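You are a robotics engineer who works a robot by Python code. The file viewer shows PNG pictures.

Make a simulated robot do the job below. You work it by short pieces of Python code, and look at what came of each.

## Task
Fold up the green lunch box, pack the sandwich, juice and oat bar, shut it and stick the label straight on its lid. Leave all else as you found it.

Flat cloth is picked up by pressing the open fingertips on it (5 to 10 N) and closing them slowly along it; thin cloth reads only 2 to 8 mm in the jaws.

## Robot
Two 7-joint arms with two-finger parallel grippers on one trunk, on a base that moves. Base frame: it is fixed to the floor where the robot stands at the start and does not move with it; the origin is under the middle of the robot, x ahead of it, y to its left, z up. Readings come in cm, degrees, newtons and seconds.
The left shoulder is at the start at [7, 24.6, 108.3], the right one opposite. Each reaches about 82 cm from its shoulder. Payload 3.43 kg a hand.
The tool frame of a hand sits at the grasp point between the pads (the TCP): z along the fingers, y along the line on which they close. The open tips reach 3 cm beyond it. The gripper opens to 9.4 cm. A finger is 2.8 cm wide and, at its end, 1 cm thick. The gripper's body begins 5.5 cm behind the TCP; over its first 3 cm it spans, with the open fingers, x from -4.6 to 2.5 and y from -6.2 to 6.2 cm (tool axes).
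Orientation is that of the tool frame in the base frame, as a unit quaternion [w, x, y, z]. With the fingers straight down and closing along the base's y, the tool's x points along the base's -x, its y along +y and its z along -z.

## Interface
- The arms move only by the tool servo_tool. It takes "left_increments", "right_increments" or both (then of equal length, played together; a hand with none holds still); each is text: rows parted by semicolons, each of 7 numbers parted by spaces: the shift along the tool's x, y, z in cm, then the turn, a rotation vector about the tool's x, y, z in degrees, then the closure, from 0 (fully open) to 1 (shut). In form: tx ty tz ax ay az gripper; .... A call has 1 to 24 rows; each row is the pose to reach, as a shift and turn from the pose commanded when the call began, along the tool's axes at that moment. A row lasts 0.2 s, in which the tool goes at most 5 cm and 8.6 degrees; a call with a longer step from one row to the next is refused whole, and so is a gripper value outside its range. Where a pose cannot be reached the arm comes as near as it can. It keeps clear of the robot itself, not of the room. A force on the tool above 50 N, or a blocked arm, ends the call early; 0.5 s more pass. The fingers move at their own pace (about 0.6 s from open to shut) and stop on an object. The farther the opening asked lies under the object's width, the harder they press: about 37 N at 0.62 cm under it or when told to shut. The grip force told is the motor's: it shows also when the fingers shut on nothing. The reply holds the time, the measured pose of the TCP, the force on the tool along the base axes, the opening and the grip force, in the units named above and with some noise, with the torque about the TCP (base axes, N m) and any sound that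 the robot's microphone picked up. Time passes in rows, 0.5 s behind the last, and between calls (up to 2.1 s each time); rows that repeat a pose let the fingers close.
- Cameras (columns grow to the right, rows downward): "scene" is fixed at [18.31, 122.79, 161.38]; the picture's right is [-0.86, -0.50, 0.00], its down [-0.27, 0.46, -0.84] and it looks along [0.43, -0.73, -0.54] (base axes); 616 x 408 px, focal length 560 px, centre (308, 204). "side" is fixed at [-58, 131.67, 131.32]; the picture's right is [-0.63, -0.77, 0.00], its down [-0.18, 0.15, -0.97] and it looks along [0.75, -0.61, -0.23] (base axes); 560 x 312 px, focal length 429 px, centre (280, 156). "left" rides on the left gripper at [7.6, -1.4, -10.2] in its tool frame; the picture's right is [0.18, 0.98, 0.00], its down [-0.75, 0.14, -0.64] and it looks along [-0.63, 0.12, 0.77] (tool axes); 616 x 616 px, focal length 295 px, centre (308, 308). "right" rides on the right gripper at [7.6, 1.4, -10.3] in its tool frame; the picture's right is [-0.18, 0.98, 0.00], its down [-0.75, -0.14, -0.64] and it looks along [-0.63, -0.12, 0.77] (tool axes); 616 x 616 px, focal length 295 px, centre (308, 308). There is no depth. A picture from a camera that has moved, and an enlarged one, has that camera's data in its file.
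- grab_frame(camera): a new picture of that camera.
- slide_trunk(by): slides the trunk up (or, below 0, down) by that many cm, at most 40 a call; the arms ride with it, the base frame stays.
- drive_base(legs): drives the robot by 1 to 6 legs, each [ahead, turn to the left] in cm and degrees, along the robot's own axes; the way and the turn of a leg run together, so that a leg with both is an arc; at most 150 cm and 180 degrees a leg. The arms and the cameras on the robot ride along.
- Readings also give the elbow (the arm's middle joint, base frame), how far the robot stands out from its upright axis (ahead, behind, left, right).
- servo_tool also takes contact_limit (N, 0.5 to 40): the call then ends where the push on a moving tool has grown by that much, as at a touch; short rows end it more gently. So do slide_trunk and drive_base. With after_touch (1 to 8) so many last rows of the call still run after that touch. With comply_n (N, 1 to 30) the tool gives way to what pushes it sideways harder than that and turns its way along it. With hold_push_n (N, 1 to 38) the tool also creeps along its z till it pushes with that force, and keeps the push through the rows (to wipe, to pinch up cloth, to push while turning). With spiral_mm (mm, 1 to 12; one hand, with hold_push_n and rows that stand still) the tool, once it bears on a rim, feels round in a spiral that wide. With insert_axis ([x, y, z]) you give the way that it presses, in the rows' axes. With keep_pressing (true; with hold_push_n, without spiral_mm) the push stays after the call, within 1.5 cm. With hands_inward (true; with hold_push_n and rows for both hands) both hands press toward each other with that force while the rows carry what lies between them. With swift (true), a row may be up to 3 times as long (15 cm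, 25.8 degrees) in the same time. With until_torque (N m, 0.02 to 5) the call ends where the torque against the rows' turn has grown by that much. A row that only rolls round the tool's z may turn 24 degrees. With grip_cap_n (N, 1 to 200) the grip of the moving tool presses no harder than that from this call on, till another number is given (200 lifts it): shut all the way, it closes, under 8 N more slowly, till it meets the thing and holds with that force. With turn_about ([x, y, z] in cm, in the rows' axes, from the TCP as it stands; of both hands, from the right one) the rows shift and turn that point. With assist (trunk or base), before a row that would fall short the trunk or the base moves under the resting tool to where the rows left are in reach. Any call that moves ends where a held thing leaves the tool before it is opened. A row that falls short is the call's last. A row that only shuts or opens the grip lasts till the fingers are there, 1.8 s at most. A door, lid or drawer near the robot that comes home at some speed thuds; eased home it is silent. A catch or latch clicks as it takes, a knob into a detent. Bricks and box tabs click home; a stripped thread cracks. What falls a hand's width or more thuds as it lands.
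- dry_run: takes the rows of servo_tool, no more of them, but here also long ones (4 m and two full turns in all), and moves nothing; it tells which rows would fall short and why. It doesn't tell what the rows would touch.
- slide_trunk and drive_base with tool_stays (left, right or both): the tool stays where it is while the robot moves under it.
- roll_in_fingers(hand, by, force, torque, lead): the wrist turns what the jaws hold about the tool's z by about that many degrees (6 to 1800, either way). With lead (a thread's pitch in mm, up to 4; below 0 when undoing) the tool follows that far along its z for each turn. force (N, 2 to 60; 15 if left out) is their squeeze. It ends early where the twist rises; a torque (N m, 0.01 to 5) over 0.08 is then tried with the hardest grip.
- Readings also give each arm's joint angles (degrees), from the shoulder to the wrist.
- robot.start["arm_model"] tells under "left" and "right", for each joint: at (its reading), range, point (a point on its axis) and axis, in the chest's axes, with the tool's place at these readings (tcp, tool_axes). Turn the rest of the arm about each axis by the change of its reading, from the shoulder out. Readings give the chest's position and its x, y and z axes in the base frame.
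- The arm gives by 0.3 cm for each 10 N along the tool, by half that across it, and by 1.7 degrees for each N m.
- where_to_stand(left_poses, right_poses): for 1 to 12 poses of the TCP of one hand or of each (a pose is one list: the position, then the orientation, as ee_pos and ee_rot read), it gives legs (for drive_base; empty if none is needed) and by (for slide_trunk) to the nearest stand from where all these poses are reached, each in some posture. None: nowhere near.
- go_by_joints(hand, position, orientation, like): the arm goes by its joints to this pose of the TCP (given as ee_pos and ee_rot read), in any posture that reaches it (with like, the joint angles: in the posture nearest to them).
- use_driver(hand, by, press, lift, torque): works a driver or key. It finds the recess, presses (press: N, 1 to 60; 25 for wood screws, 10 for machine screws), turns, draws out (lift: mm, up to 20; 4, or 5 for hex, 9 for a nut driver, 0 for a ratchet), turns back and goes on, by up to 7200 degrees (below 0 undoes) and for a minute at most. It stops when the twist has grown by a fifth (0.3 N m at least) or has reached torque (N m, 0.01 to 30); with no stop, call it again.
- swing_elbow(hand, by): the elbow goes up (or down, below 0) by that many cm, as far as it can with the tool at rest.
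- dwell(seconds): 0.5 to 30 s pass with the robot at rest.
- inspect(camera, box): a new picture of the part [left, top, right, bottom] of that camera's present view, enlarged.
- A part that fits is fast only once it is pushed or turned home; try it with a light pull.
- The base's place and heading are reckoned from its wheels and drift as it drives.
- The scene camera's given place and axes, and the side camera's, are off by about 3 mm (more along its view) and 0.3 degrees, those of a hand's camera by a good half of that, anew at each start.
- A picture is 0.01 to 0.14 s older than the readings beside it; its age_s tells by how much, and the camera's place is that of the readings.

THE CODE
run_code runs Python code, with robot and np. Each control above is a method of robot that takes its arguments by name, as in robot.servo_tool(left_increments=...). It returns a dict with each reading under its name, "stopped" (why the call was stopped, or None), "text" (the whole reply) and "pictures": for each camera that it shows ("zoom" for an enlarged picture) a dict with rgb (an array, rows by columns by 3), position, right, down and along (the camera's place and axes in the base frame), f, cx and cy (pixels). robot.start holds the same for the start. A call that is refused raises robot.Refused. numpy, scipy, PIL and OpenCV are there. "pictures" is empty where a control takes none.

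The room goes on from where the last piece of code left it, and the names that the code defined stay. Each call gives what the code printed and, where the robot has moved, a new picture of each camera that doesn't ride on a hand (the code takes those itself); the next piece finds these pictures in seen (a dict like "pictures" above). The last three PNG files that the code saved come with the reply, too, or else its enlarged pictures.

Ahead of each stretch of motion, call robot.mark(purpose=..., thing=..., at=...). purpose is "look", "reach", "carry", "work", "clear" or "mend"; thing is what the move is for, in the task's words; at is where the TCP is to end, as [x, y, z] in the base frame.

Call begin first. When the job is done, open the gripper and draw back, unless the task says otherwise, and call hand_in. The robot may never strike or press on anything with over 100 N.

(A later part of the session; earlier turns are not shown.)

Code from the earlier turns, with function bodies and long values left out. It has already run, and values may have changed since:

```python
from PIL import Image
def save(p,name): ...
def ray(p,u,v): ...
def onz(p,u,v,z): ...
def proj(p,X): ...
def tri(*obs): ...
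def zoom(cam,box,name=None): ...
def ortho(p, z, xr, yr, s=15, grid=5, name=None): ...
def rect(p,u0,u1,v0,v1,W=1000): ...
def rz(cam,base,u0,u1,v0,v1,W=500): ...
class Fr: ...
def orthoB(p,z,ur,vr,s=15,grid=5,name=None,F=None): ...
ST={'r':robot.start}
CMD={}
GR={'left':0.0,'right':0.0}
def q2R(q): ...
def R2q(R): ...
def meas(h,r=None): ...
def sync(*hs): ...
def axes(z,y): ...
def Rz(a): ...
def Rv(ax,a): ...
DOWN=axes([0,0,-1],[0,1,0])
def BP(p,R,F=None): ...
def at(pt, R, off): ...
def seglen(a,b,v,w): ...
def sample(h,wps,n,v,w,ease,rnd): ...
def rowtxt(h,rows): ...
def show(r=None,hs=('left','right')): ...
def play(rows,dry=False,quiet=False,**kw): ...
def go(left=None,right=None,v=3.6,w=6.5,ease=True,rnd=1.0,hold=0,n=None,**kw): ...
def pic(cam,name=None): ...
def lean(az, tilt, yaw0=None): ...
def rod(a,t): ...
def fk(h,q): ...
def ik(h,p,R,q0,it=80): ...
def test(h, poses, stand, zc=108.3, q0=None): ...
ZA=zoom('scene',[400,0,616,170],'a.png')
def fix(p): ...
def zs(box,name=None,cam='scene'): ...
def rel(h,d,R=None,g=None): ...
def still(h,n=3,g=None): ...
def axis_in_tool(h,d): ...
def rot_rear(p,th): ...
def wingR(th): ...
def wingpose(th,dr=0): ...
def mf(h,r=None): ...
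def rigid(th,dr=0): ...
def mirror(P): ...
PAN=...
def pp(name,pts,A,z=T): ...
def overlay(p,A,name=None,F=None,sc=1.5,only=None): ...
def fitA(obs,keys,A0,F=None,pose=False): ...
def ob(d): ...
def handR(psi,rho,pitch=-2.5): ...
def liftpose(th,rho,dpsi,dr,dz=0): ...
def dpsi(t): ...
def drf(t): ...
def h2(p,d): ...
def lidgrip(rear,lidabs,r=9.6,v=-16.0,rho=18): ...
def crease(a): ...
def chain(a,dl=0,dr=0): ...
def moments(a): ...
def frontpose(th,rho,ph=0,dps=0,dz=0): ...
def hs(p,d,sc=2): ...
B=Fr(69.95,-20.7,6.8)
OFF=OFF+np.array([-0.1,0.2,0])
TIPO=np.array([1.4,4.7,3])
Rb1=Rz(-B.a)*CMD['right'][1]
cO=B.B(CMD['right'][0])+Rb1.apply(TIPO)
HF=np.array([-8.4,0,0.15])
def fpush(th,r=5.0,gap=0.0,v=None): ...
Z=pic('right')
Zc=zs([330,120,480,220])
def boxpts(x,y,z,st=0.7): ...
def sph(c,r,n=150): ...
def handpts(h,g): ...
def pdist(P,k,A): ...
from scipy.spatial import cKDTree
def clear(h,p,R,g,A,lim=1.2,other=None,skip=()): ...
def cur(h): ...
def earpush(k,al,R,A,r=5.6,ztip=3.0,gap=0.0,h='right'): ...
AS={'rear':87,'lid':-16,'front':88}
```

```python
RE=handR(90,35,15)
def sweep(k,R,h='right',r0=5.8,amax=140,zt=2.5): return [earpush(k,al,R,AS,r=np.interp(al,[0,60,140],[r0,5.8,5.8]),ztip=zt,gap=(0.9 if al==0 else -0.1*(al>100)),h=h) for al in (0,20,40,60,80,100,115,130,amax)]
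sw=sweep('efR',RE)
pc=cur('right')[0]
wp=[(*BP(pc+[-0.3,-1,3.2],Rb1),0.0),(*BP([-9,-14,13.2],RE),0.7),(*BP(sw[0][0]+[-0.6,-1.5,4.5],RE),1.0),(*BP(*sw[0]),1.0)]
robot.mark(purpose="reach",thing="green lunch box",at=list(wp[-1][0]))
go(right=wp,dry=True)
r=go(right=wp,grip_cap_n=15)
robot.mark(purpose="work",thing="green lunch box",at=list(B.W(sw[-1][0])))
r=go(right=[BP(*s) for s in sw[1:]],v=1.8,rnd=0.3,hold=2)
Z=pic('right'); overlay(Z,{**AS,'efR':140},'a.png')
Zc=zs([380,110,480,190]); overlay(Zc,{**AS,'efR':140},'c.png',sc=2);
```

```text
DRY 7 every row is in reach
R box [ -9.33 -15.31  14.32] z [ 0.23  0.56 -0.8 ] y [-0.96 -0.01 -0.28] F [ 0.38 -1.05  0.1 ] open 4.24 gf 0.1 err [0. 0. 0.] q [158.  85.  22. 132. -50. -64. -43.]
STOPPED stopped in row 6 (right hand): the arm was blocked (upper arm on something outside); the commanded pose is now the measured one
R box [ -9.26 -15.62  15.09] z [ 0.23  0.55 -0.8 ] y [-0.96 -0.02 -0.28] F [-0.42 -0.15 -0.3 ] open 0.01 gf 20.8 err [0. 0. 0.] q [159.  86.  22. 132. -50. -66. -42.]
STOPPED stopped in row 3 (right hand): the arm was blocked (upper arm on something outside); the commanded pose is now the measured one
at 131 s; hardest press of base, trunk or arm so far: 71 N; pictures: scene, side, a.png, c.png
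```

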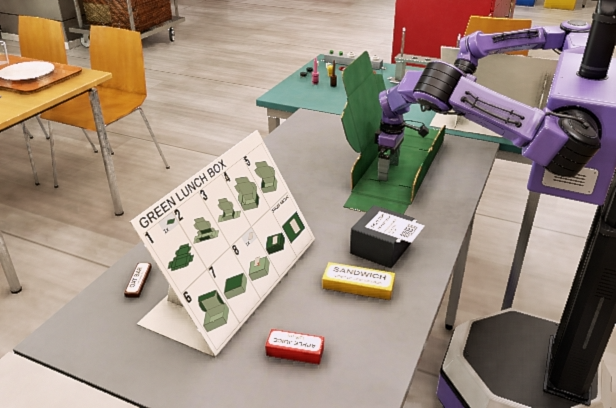

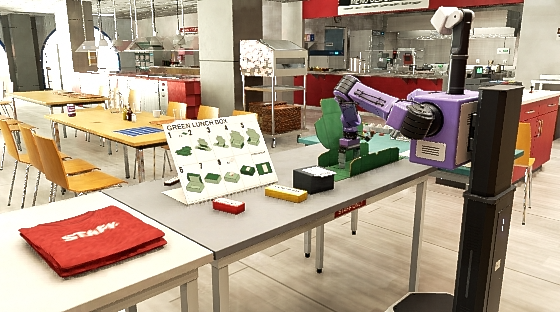

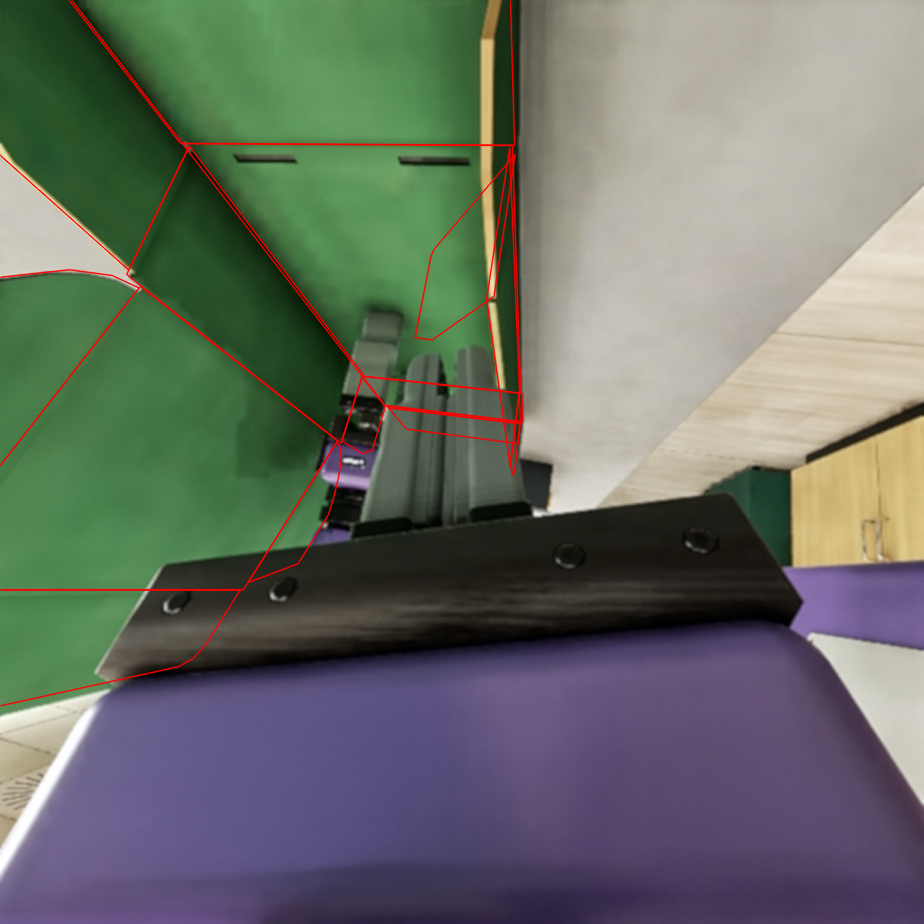

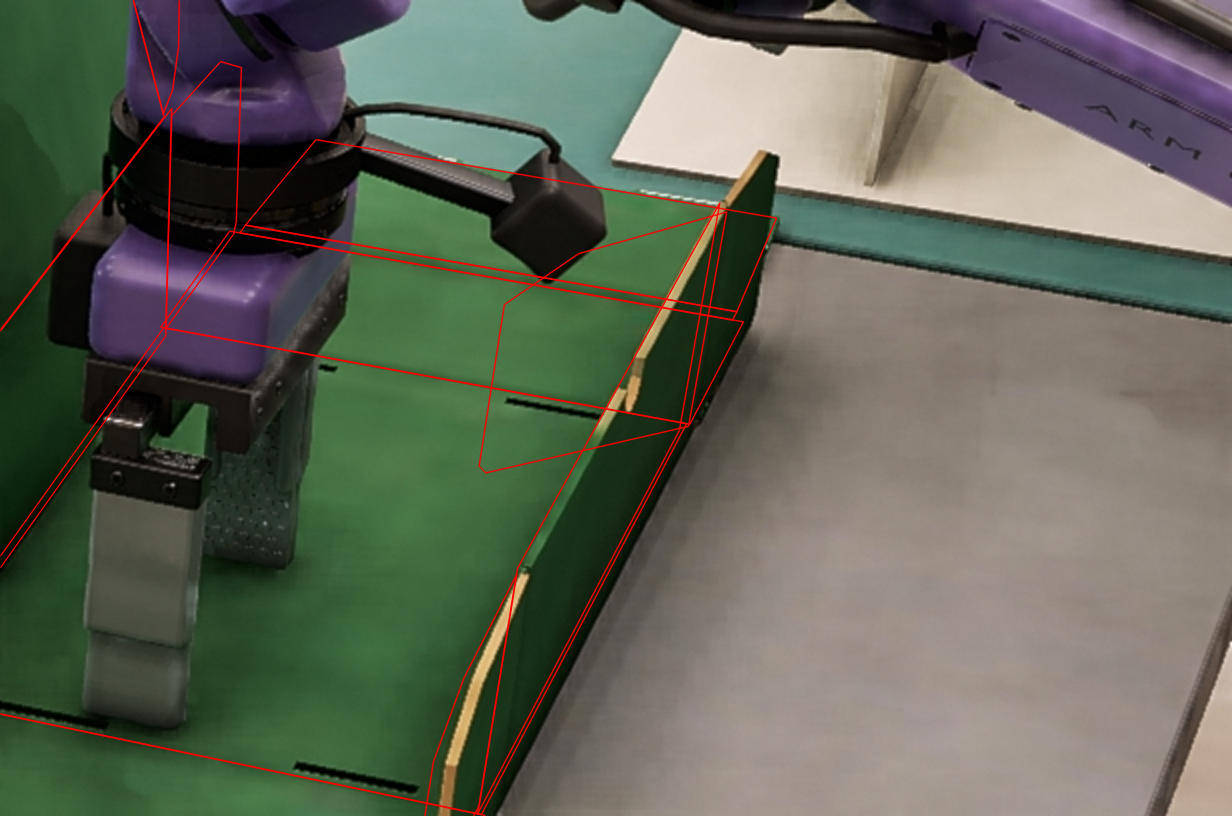

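```python
print(ST['r']['text'])
_play=play
class Halt(Exception): pass
def play(rows,dry=False,quiet=False,**kw):
    r=_play(rows,dry=dry,quiet=quiet,**kw)
    if not dry and r['stopped'] and not ('contact_limit' in kw and 'as much as was asked' in str(r['stopped'])): raise Halt(r['stopped'])
    return r
ZA4=zoom('scene',[400,0,616,170],'a.png')
a=np.asarray(ZA['rgb']).astype(float); b=np.asarray(ZA4['rgb']).astype(float)
Image.fromarray(np.clip(128+(b-a),0,255).astype(np.uint8)).resize((1232,816)).save('b.png')
print(onz(ZA,189,114,101),onz(ZA,500,155,101))
```

```text
time: 131.4
left_ee_pos: [70.86, -14.24, 83.29]
left_ee_rot: [0.004, -0.046, 0.999, 0.0]
left_force: [4.5, 0.2, 18.1]
left_still pressing with: 20
left_moment: [0.16, 0.13, 0.1]
left_opening: 9.36
left_finger_force: 0.1
left_joint angles: [111.5, 5.4, 51.3, 82.6, -40.9, -70.2, 81.3]
left_elbow: [52.52, 8.69, 117.89]
right_ee_pos: [62.61, -37.31, 95.09]
right_ee_rot: [-0.289, 0.741, -0.593, -0.124]
right_force: [-0.4, -0.2, -0.3]
right_moment: [0.05, 0.04, -0.03]
right_opening: 0.01
right_finger_force: 20.8
right_joint angles: [159.1, 85.9, 22.3, 131.8, -49.5, -65.8, -42.3]
right_elbow: [35.44, -71.67, 110.47]
right joints allow a turn about the tool's z of: [210.0, -130.0]
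the right upper arm leant on something, up to 37 N
trunk travel left (down, up): [-66.8, 17.2]
robot x, y, heading: [20.22, -19.35, 5.1]
stands out: [56.4, 27.2, 32.7, 60.1]
chest position: [19.87, -18.86, 108.79]
chest axes: [[0.9962, 0.0868, 0.0039], [-0.0868, 0.9962, -0.0036], [-0.0042, 0.0032, 1.0]]
hardest press of base, trunk or arm so far: 71 N
stops so far: 2
stopped in row 3 (right hand): the arm was blocked (upper arm on something outside); the commanded pose is now the measured one
[ 78.53 -72.56 101.  ] [ 35.41 -76.11 101.  ]
at 131 s; hardest press of base, trunk or arm so far: 71 N; pictures: a.png, b.png
```

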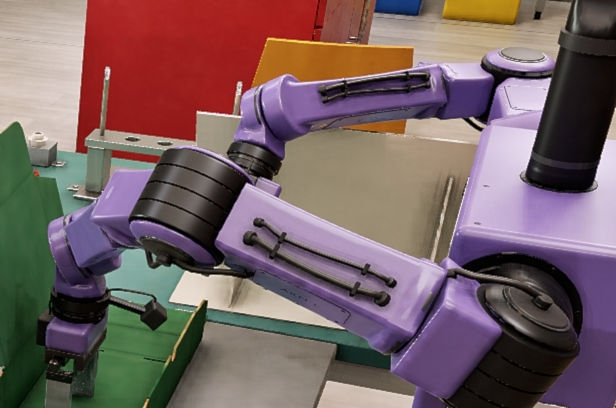

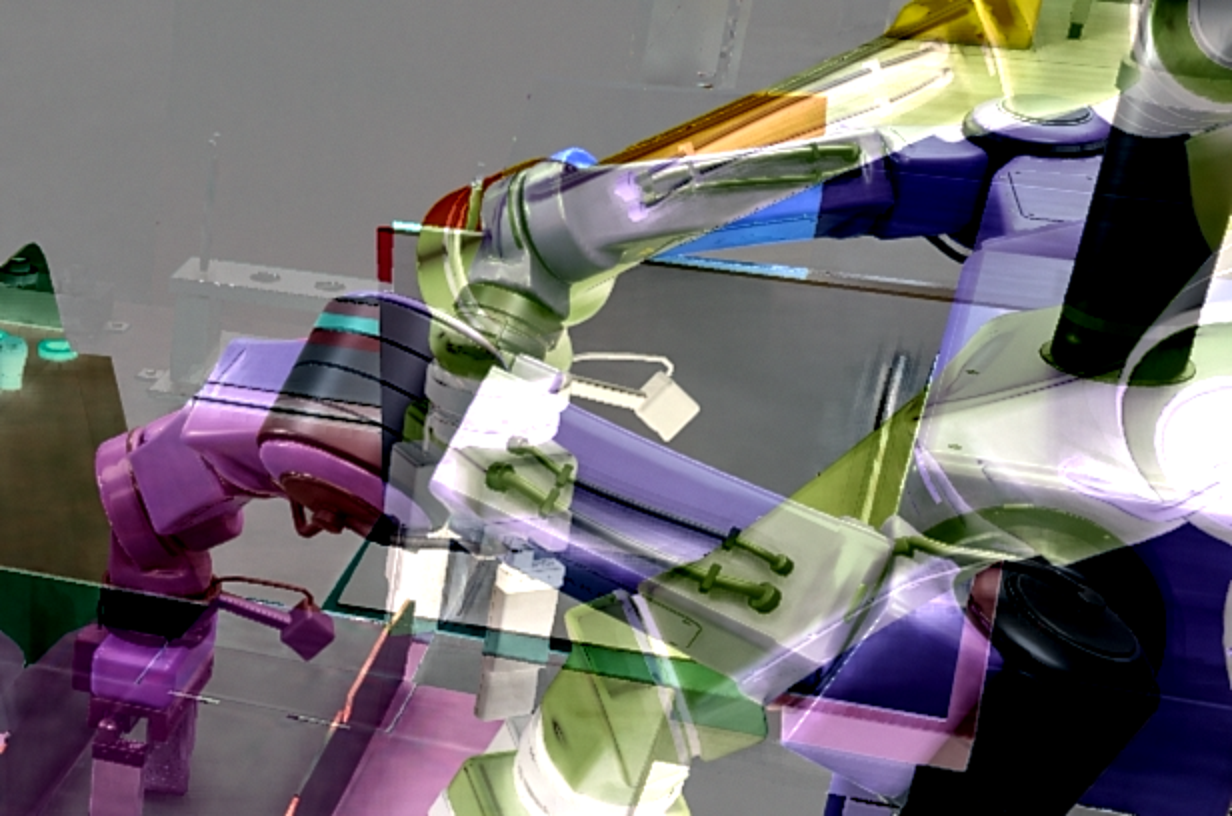

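```python
robot.mark(purpose="mend",thing="green lunch box",at=list(meas('right')[0]+[0,0,16]))
r=robot.slide_trunk(by=16,tool_stays="left"); ST['r']=r; sync(); GR['right']=1.0; print(r['text'])
ZA4=zoom('scene',[400,0,616,170],'a.png')
```

```text
time: 134.4
left_ee_pos: [71.06, -14.24, 83.22]
left_ee_rot: [0.001, -0.046, 0.999, 0.0]
left_force: [-1.5, 5.5, 22.4]
left_still pressing with: 20
left_moment: [0.08, 0.16, 0.08]
left_opening: 9.37
left_finger_force: 0.0
left_joint angles: [90.5, -1.6, 44.8, 67.2, -52.9, -57.7, 76.2]
left_elbow: [54.07, 5.71, 123.08]
right_ee_pos: [62.68, -37.51, 110.89]
right_ee_rot: [-0.29, 0.74, -0.594, -0.125]
right_force: [0.1, 0.0, 0.4]
right_moment: [-0.02, 0.03, 0.06]
right_opening: 0.01
right_finger_force: 21.8
right_joint angles: [157.4, 86.4, 23.7, 131.9, -50.1, -65.8, -42.3]
right_elbow: [35.49, -71.64, 126.85]
the right upper arm leant on something, up to 35 N
trunk travel left (down, up): [-82.8, 1.2]
robot x, y, heading: [20.23, -19.34, 5.1]
stands out: [56.5, 27.2, 31.3, 60.3]
chest position: [20.01, -19.13, 124.91]
chest axes: [[0.9962, 0.0874, 0.0027], [-0.0874, 0.9962, -0.0007], [-0.0028, 0.0005, 1.0]]
hardest press of base, trunk or arm so far: 71 N
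stops so far: 2
at 134 s; hardest press of base, trunk or arm so far: 71 N; pictures: scene, side, a.png
```

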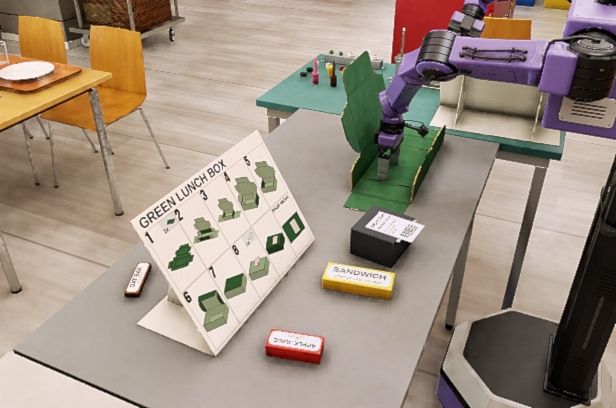

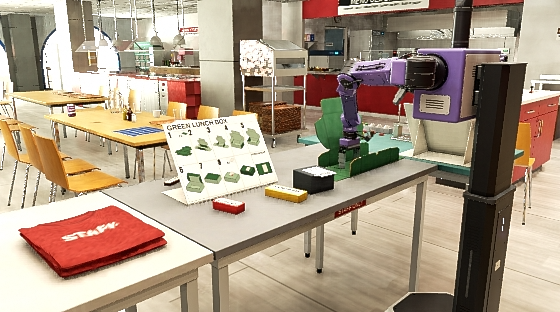

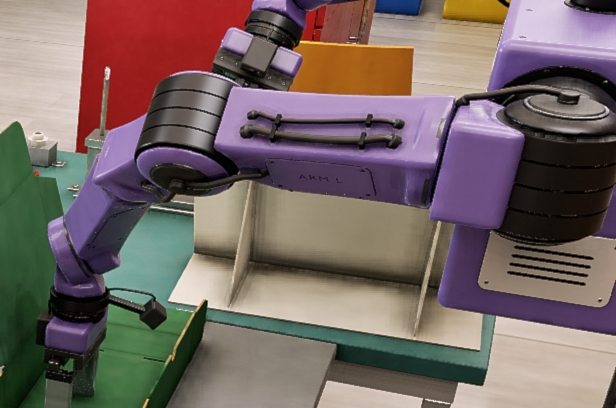

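```python
def elb(h='right'): print('elbow',ST['r'][h+'_elbow'])
RE=handR(90,28,10)
sw=sweep('efR',RE)
robot.mark(purpose="reach",thing="green lunch box",at=list(B.W(sw[0][0])))
r=go(right=[(*BP(sw[0][0]+[-0.3,0,11],RE),1.0)],v=3.5); elb()
e=ST['r']['right_elbow']
if e[2]>120:
    r=go(right=[(*BP(*sw[0]),1.0)],v=3); elb()
Z=pic('right'); overlay(Z,AS,'a.png');
```

```text
R box [-11.42 -18.64  16.97] z [ 0.15  0.47 -0.87] y [-0.98 -0.   -0.17] F [0.18 0.68 0.  ] open 0.01 gf 21.3 err [0.04 0.02 0.04] q [141.  83.  16. 128. -66. -51. -49.]
elbow [37.11, -71.27, 126.18]
R box [-11.06 -18.78   5.99] z [ 0.15  0.47 -0.87] y [-0.99 -0.   -0.17] F [ 1.26  0.45 -0.2 ] open 0.01 gf 21.9 err [ 0.1  -0.13  0.06] q [111.  65.  24. 116. -67. -22. -65.]
elbow [44.65, -67.82, 126.89]
at 138 s; hardest press of base, trunk or arm so far: 71 N; pictures: scene, side, a.png
```

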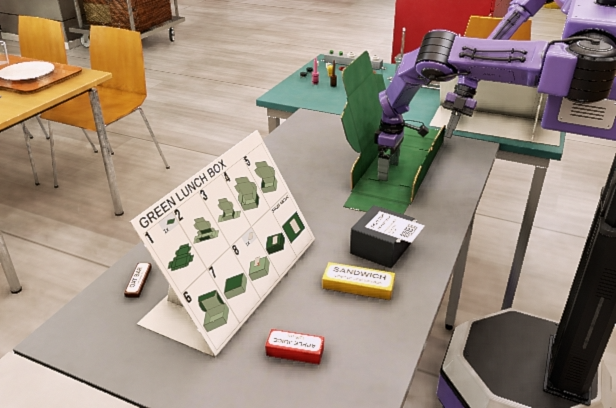

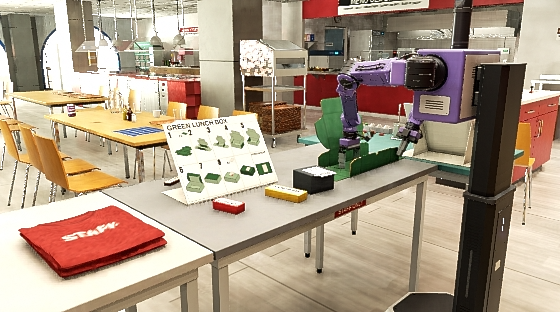

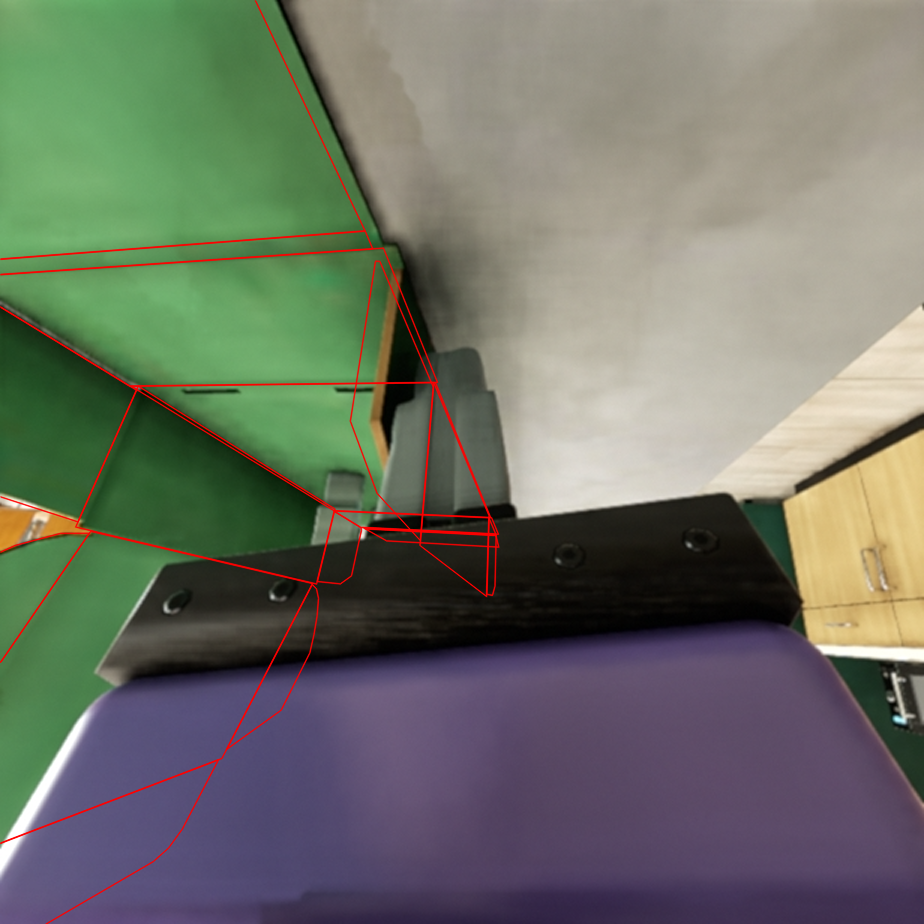

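```python
obs2=hs(Z,[('base',(6.2,-12.15),(184,392)),('base',(2.8,-12.15),(239,391)),('base',(-2.8,-12.15),(335,390)),('sR',(-8.5,-20.6),(398,246)),('iR',(-8.15,-21.25),(380,231))],1.5)
Zc=zs([330,120,480,220]); overlay(Zc,AS,'c.png',sc=2)
A2,G2=fitA(obs2,[],AS,pose=True); print(B.B([G2.x,G2.y,80]),G2.a-B.a)
```

```text
{} res [-1.  -0.4 -0.1 -0.   2.1  0.1 -0.3  0.9 -0.3 -0.6] (np.float64(69.53), np.float64(-20.74), np.float64(6.72))
[-0.42  0.02  0.  ] -0.08214557800545474
at 138 s; hardest press of base, trunk or arm so far: 71 N; pictures: c.png
```

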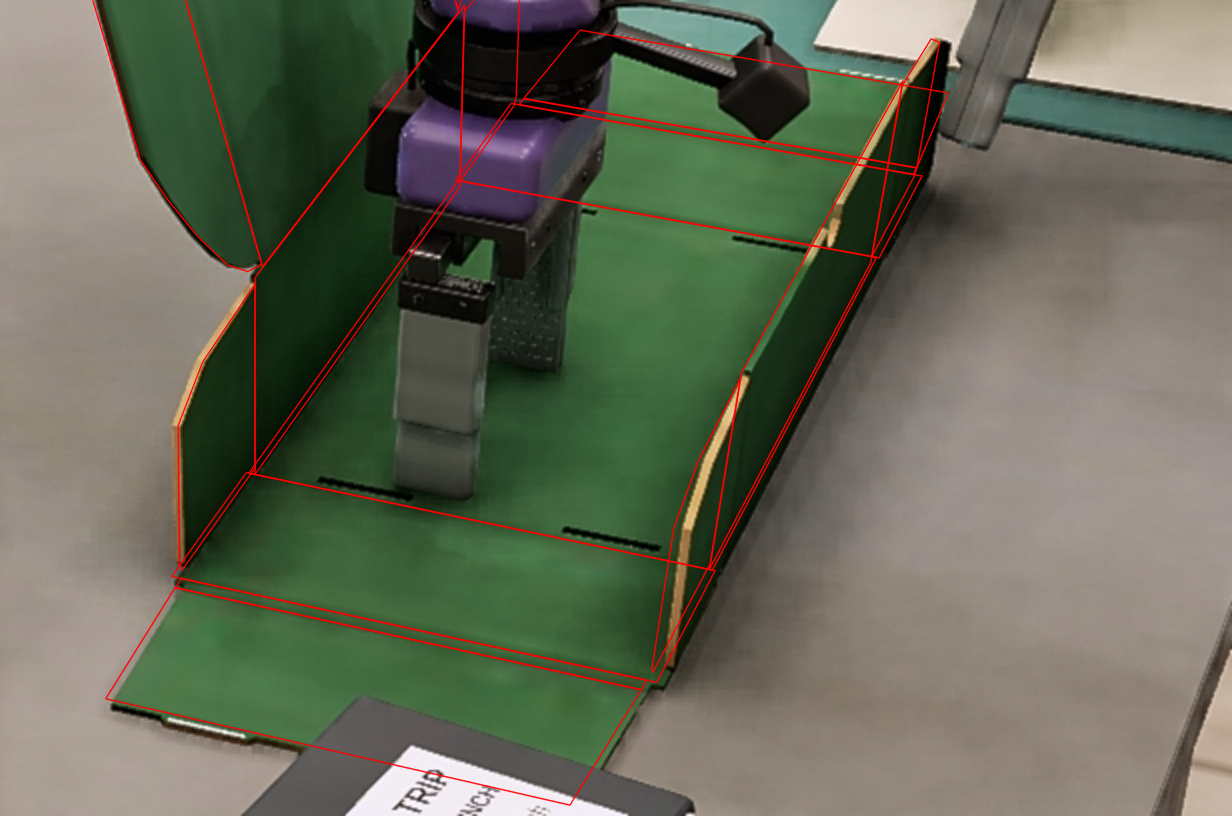

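```python
B=Fr(69.65,-20.72,6.8); OFF=OFF+np.array([-0.15,-0.15,0])
robot.mark(purpose="work",thing="green lunch box",at=list(B.W(sw[-1][0])))
r=go(right=[BP(*s) for s in sw[1:]],v=1.8,rnd=0.3,hold=2); elb()
Z=pic('right'); overlay(Z,{**AS,'efR':140},'a.png')
Zc=zs([380,110,480,190]); overlay(Zc,{**AS,'efR':140},'c.png',sc=2);
```

```text
R box [ -3.54 -10.58   5.89] z [ 0.15  0.47 -0.87] y [-0.98 -0.   -0.17] F [ 1.11 -7.58  1.  ] open 0.01 gf 21.2 err [ 0.2  -0.27 -0.04] q [104.  42.  32. 106. -57. -17. -59.]
  >> left_mean force: [2.24, 4.87, 20.33]
  >> right_mean force: [1.8, -5.61, 1.1]
elbow [53.3, -59.27, 127.8]
at 140 s; hardest press of base, trunk or arm so far: 71 N; pictures: scene, side, a.png, c.png
```

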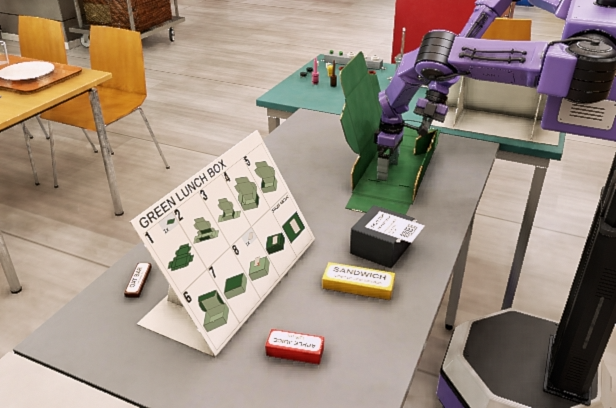

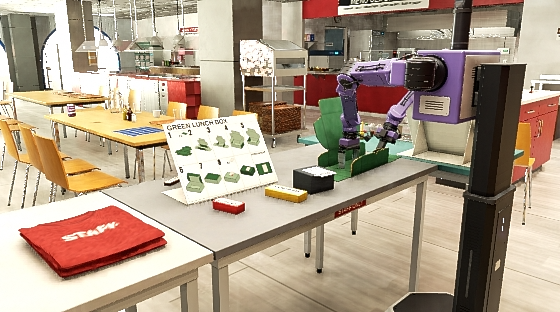

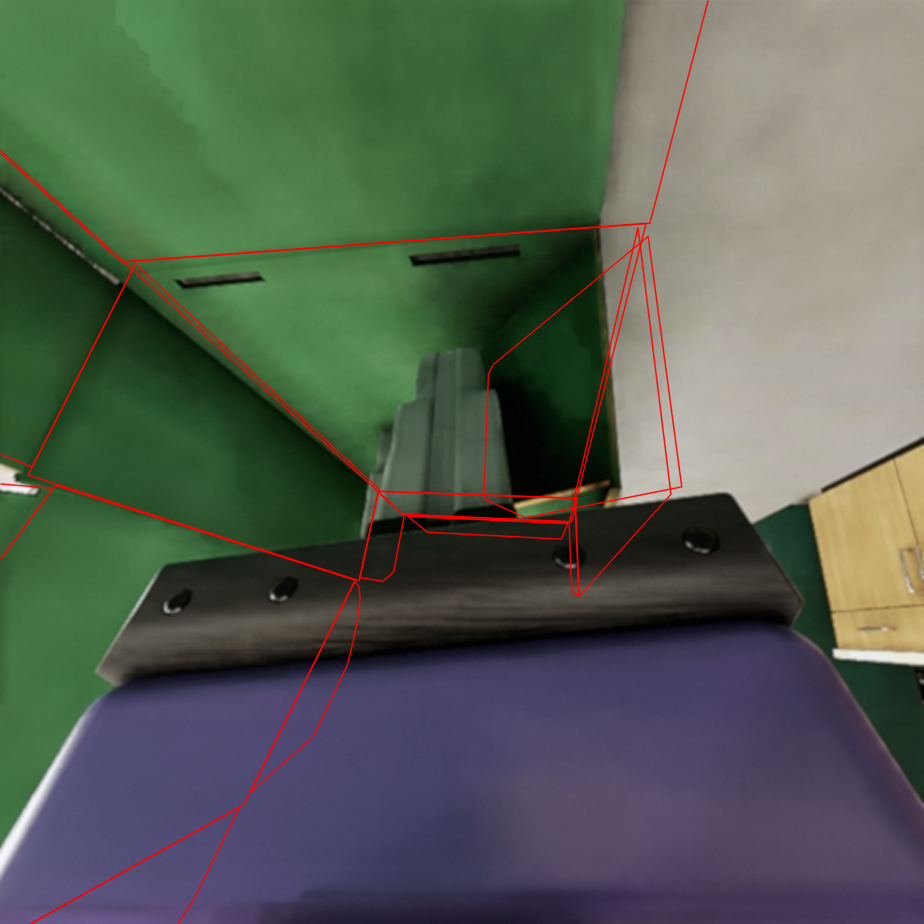

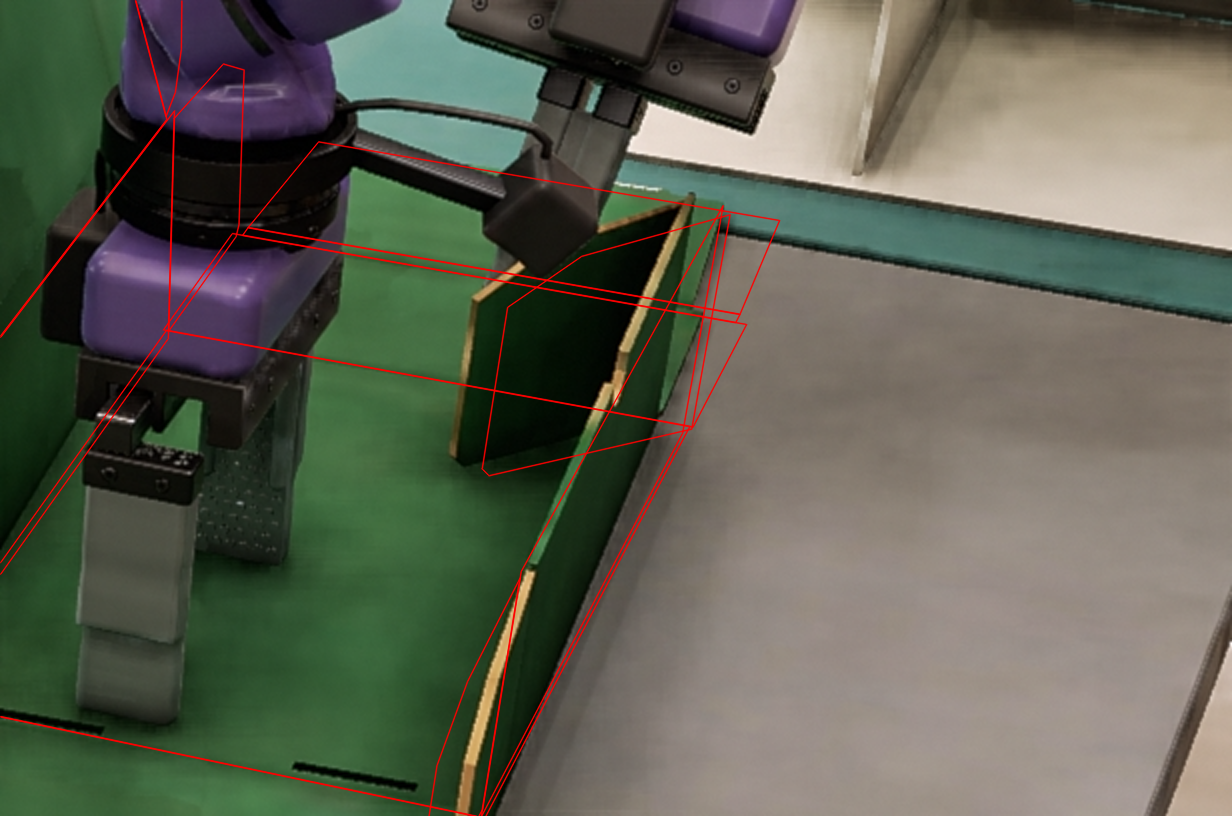

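```python
obs2=hs(Z,[('base',(6.2,-12.15),(178,283)),('base',(2.8,-12.15),(262,276)),('base',(-2.8,-12.15),(411,261)),('base',(-6.2,-12.15),(518,250))],1.5)+hs(Zc,[('base',(2.8,12.15),(102,731)),('base',(-2.8,12.15),(294,766)),('base',(-6.2,12.15),(416,786)),('efR',(-14.4,-20.5),(478,302)),('efR',(-8.95,-20.5),(463,462)),('front',(-16.15,-12.55),(686,199)),('front',(-16.15,12.55),(526,567))])
A,G=fitA(obs2,['front','efR'],{**AS,'efR':140},pose=True); print(B.B([G.x,G.y,80]),G.a-B.a)
B=Fr(G.x,G.y,G.a)
robot.mark(purpose="clear",thing="green lunch box",at=list(B.W([0,-19,6])))
r=go(right=[BP(*earpush('efR',al,RE,AS,r=rr,ztip=2.5,gap=g)) for al,rr,g in ((120,6,0.2),(95,6.5,0.4),(72,7.5,0.6))],v=2.2,rnd=0.3,hold=1); elb()
Z=pic('right'); overlay(Z,{**AS,'efR':90},'a.png')
Zc=zs([380,110,480,190]); overlay(Zc,{**AS,'efR':90},'c.png',sc=2);
```

```text
{'front': np.float64(87.9), 'efR': np.float64(140.9)} res [-0.8  1.6 -2.4  0.4  1.2 -0.7  2.2 -1.2 -1.3  0.2  0.5  0.4 -0.1  1.4  1.8  0.9 -3.4  1.6 -0.2 -1.5  0.5  0.5] (np.float64(70.16), np.float64(-20.44), np.float64(9.72))
[0.54 0.22 0.  ] 2.924980385850083
R box [ -2.4  -18.37   5.81] z [ 0.15  0.47 -0.87] y [-0.98  0.   -0.17] F [ 0.43 -0.48  0.5 ] open 0.01 gf 21.7 err [ 0.08  0.02 -0.12] q [ 96.  55.  44.  96. -44. -34. -78.]
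elbow [49.81, -63.71, 124.18]
at 142 s; hardest press of base, trunk or arm so far: 71 N; pictures: scene, side, a.png, c.png
```

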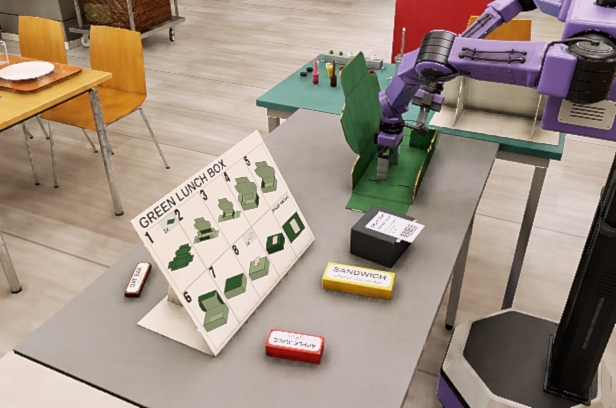

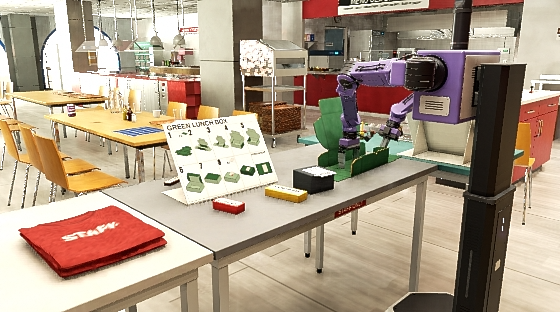

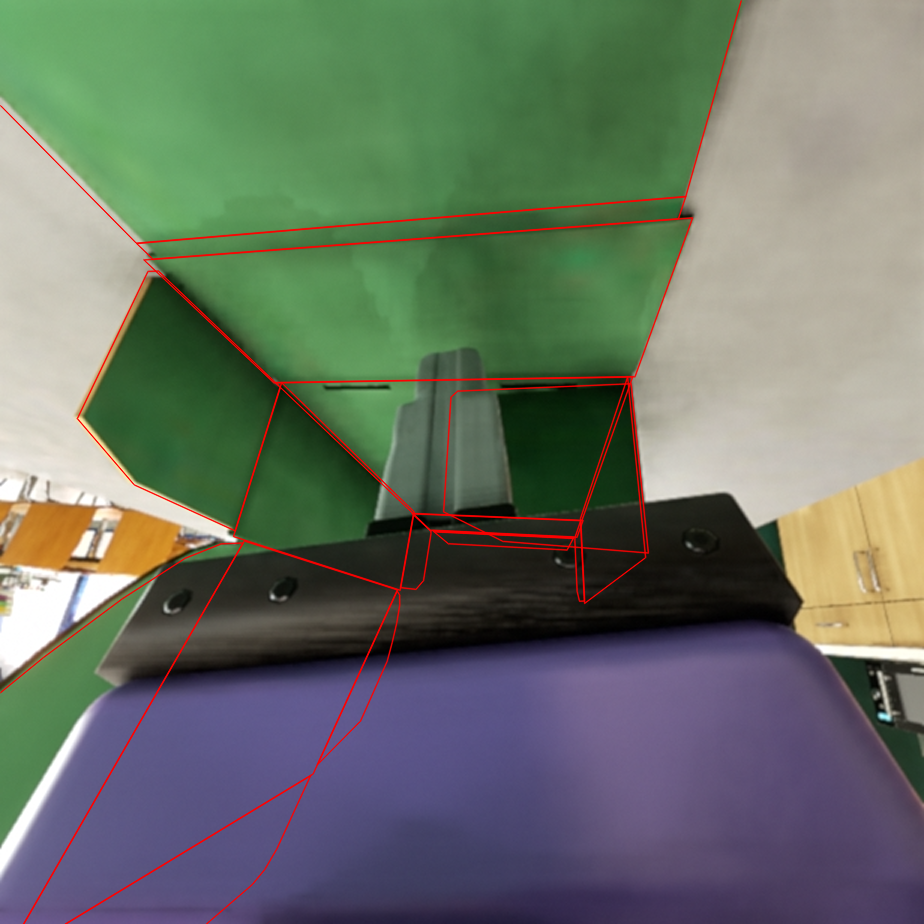

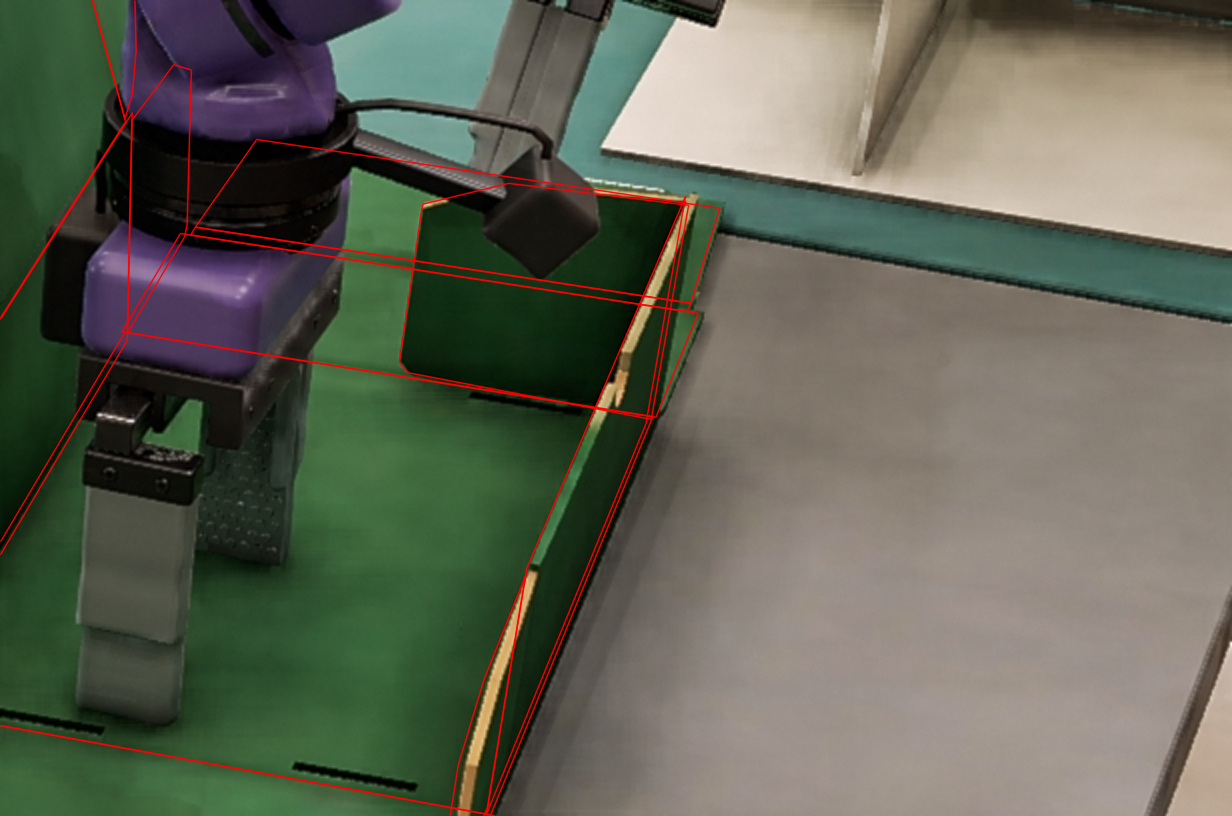

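```python
AS['efR']=90
RE2=handR(90,37,15)
sw=sweep('erR',RE2,r0=7.6,amax=141)
wp=[(np.array([2.5,-23.8,6.0]),RE2),(np.array([7,-25,6.0]),RE2),(np.array([10.8,-24,6.0]),RE2),sw[0]]
for (p,R),al in zip(wp+sw[1:],[0]*4+[20,40,60,80,100,115,130,141]): print(al,p,clear('right',p,R,1,{**AS,'erR':al},other=cur('left')))
go(right=[BP(*s) for s in wp+sw[1:]],dry=True)
```

```text
0 [  2.5 -23.8   6. ] hands 20.5
0 [  7. -25.   6.] hands 22.0
0 [ 10.8 -24.    6. ] hands 22.0
0 [ 11.39 -19.45   5.89] fing-erR 0.6, body-wR 1.1, hands 18.1
20 [  7.95 -20.33   5.89] fing-erR -0.1, hands 17.7
40 [  5.53 -19.98   5.89] fing-erR -0.0, hands 16.9
60 [  4.11 -18.54   5.89] fing-erR -0.0, hands 15.3
80 [  2.8  -16.74   5.89] fing-erR -0.0, hands 13.5
100 [  2.15 -14.74   5.89] fing-erR 0.0, hands 11.5
115 [  2.19 -13.2    5.89] fing-efR 1.0, fing-erR -0.1, hands 9.9
130 [  2.67 -11.75   5.89] fing-erR -0.0, hands 8.5
141 [  3.29 -10.74   5.89] fing-erR -0.0, body-wR 1.1, hands 7.5
DRY 11 every row is in reach
at 142 s; hardest press of base, trunk or arm so far: 71 N; pictures: scene, side
```

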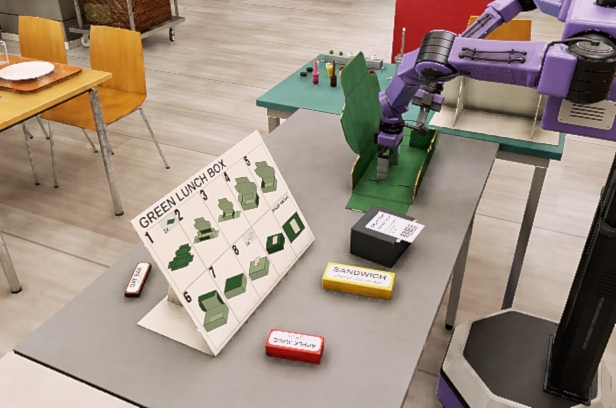

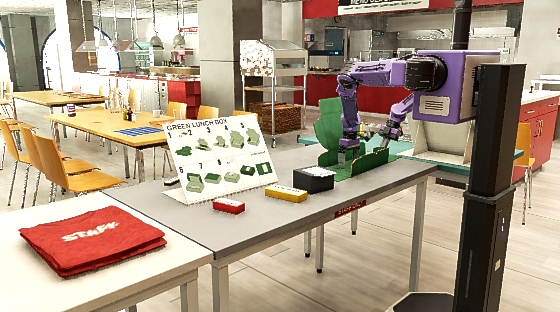

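```python
robot.mark(purpose="reach",thing="green lunch box",at=list(B.W(sw[0][0])))
r=go(right=[BP(*s) for s in wp],v=3); elb()
assert ST['r']['right_elbow'][2]>116
robot.mark(purpose="work",thing="green lunch box",at=list(B.W(sw[-1][0])))
r=go(right=[BP(*s) for s in sw[1:6]],v=1.8,rnd=0.3,hold=2); elb()
Z=pic('right'); overlay(Z,{**AS,'erR':100},'a.png')
Zc=zs([330,110,480,220]); overlay(Zc,{**AS,'erR':100},'c.png',sc=2);
```

```text
R box [ 11.57 -19.43   5.84] z [ 0.2   0.6  -0.77] y [-0.97 -0.01 -0.26] F [ 0.02  1.32 -0.8 ] open 0.01 gf 21.4 err [ 0.18  0.01 -0.05] q [  76.   35.   65.   49.  -12.  -58. -102.]
elbow [54.78, -55.2, 117.42]
R box [  2.38 -14.81   5.89] z [ 0.21  0.6  -0.77] y [-0.97 -0.   -0.26] F [ 0.36 -0.87  0.  ] open 0.01 gf 21.1 err [ 0.23 -0.07  0.  ] q [ 84.  50.  58.  84. -29. -36. -96.]
  >> left_mean force: [-3.46, 3.37, 19.77]
  >> right_mean force: [1.02, -0.9, -0.29]
elbow [51.57, -61.5, 120.64]
at 146 s; hardest press of base, trunk or arm so far: 71 N; pictures: scene, side, a.png, c.png
```

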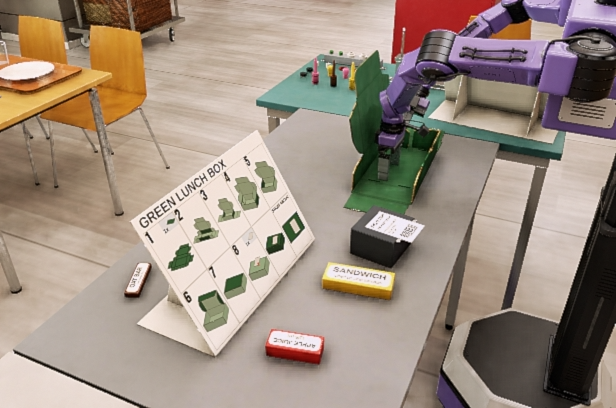

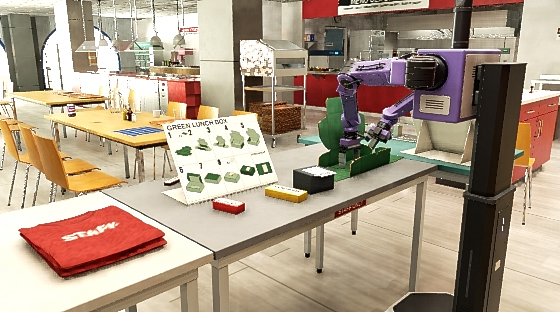

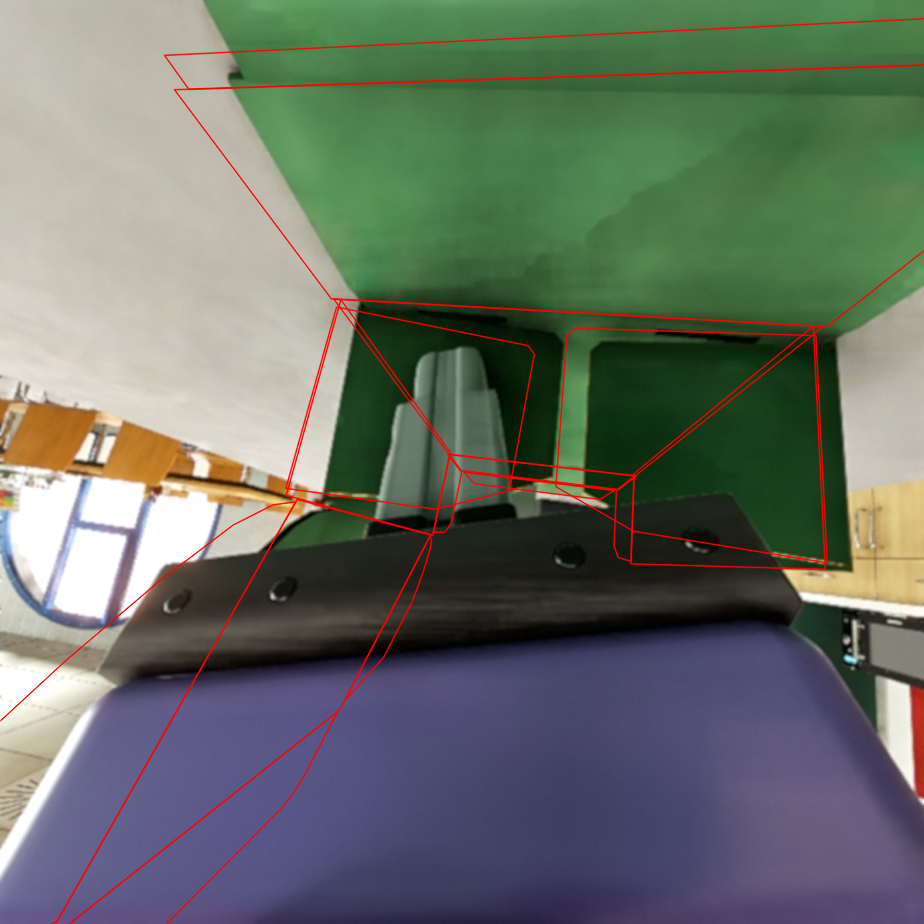

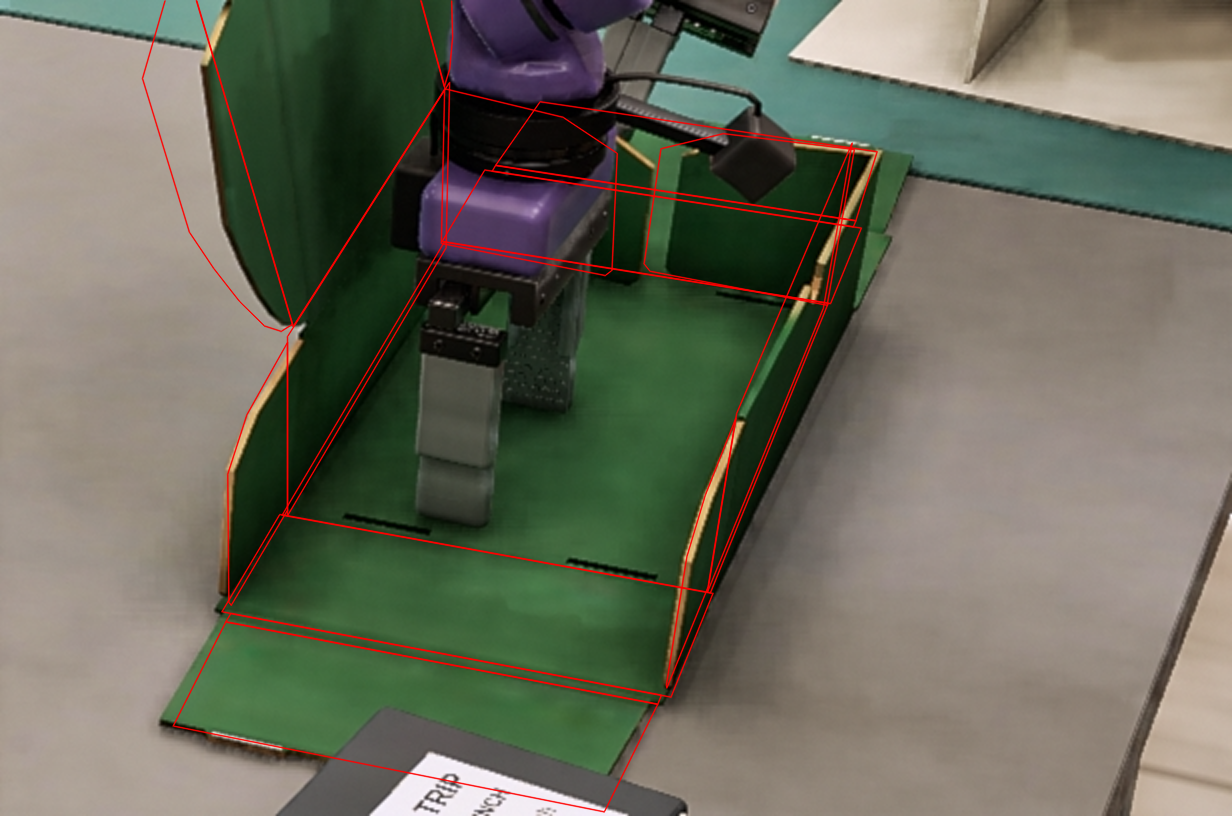

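```python
obs2=hs(Z,[('base',(6.2,-12.15),(418,312)),('base',(-2.8,-12.15),(656,333)),('base',(-6.2,-12.15),(758,340)),('sR',(8.5,-20.6),(230,82))],1.5)+hs(Zc,[('base',(6.2,12.15),(344,516)),('base',(2.8,12.15),(431,531)),('base',(-2.8,12.15),(568,561)),('base',(-6.2,12.15),(657,577)),('base',(-2.8,-12.15),(717,294)),('iL',(7.85,28.8),(161,720)),('erL',(14.4,20.5),(234,474)),('wL',(29.35,18.55),(210,66)),('front',(-16.15,12.55),(738,418))])
A,G=fitA(obs2,['front','rear','lid'],{**AS,'erR':100},pose=True); print(B.B([G.x,G.y,80]),G.a-B.a)
B=Fr(G.x,G.y,G.a)
overlay(zs([310,40,480,220]),A,'a.png',sc=2); overlay(zs([300,85,420,185],cam='side'),A,'b.png',sc=2); overlay(pic('left'),A,'c.png');
```

```text
{'front': np.float64(87.4), 'rear': np.float64(90.8), 'lid': np.float64(-10.4)} res [-0.5  0.4  3.3 -0.6  3.3  0.1 -2.8  1.2 -0.4  0.4 -1.9  1.4  0.2  0.6 -0.7  1.4 -0.7  0.7 -0.7  0.8 -0.7 -0.2 -0.   3.4 -0.2  1.2] (np.float64(69.59), np.float64(-20.31), np.float64(7.61))
[-0.53  0.23  0.  ] -2.1120896588967
at 146 s; hardest press of base, trunk or arm so far: 71 N; pictures: a.png, b.png, c.png
```

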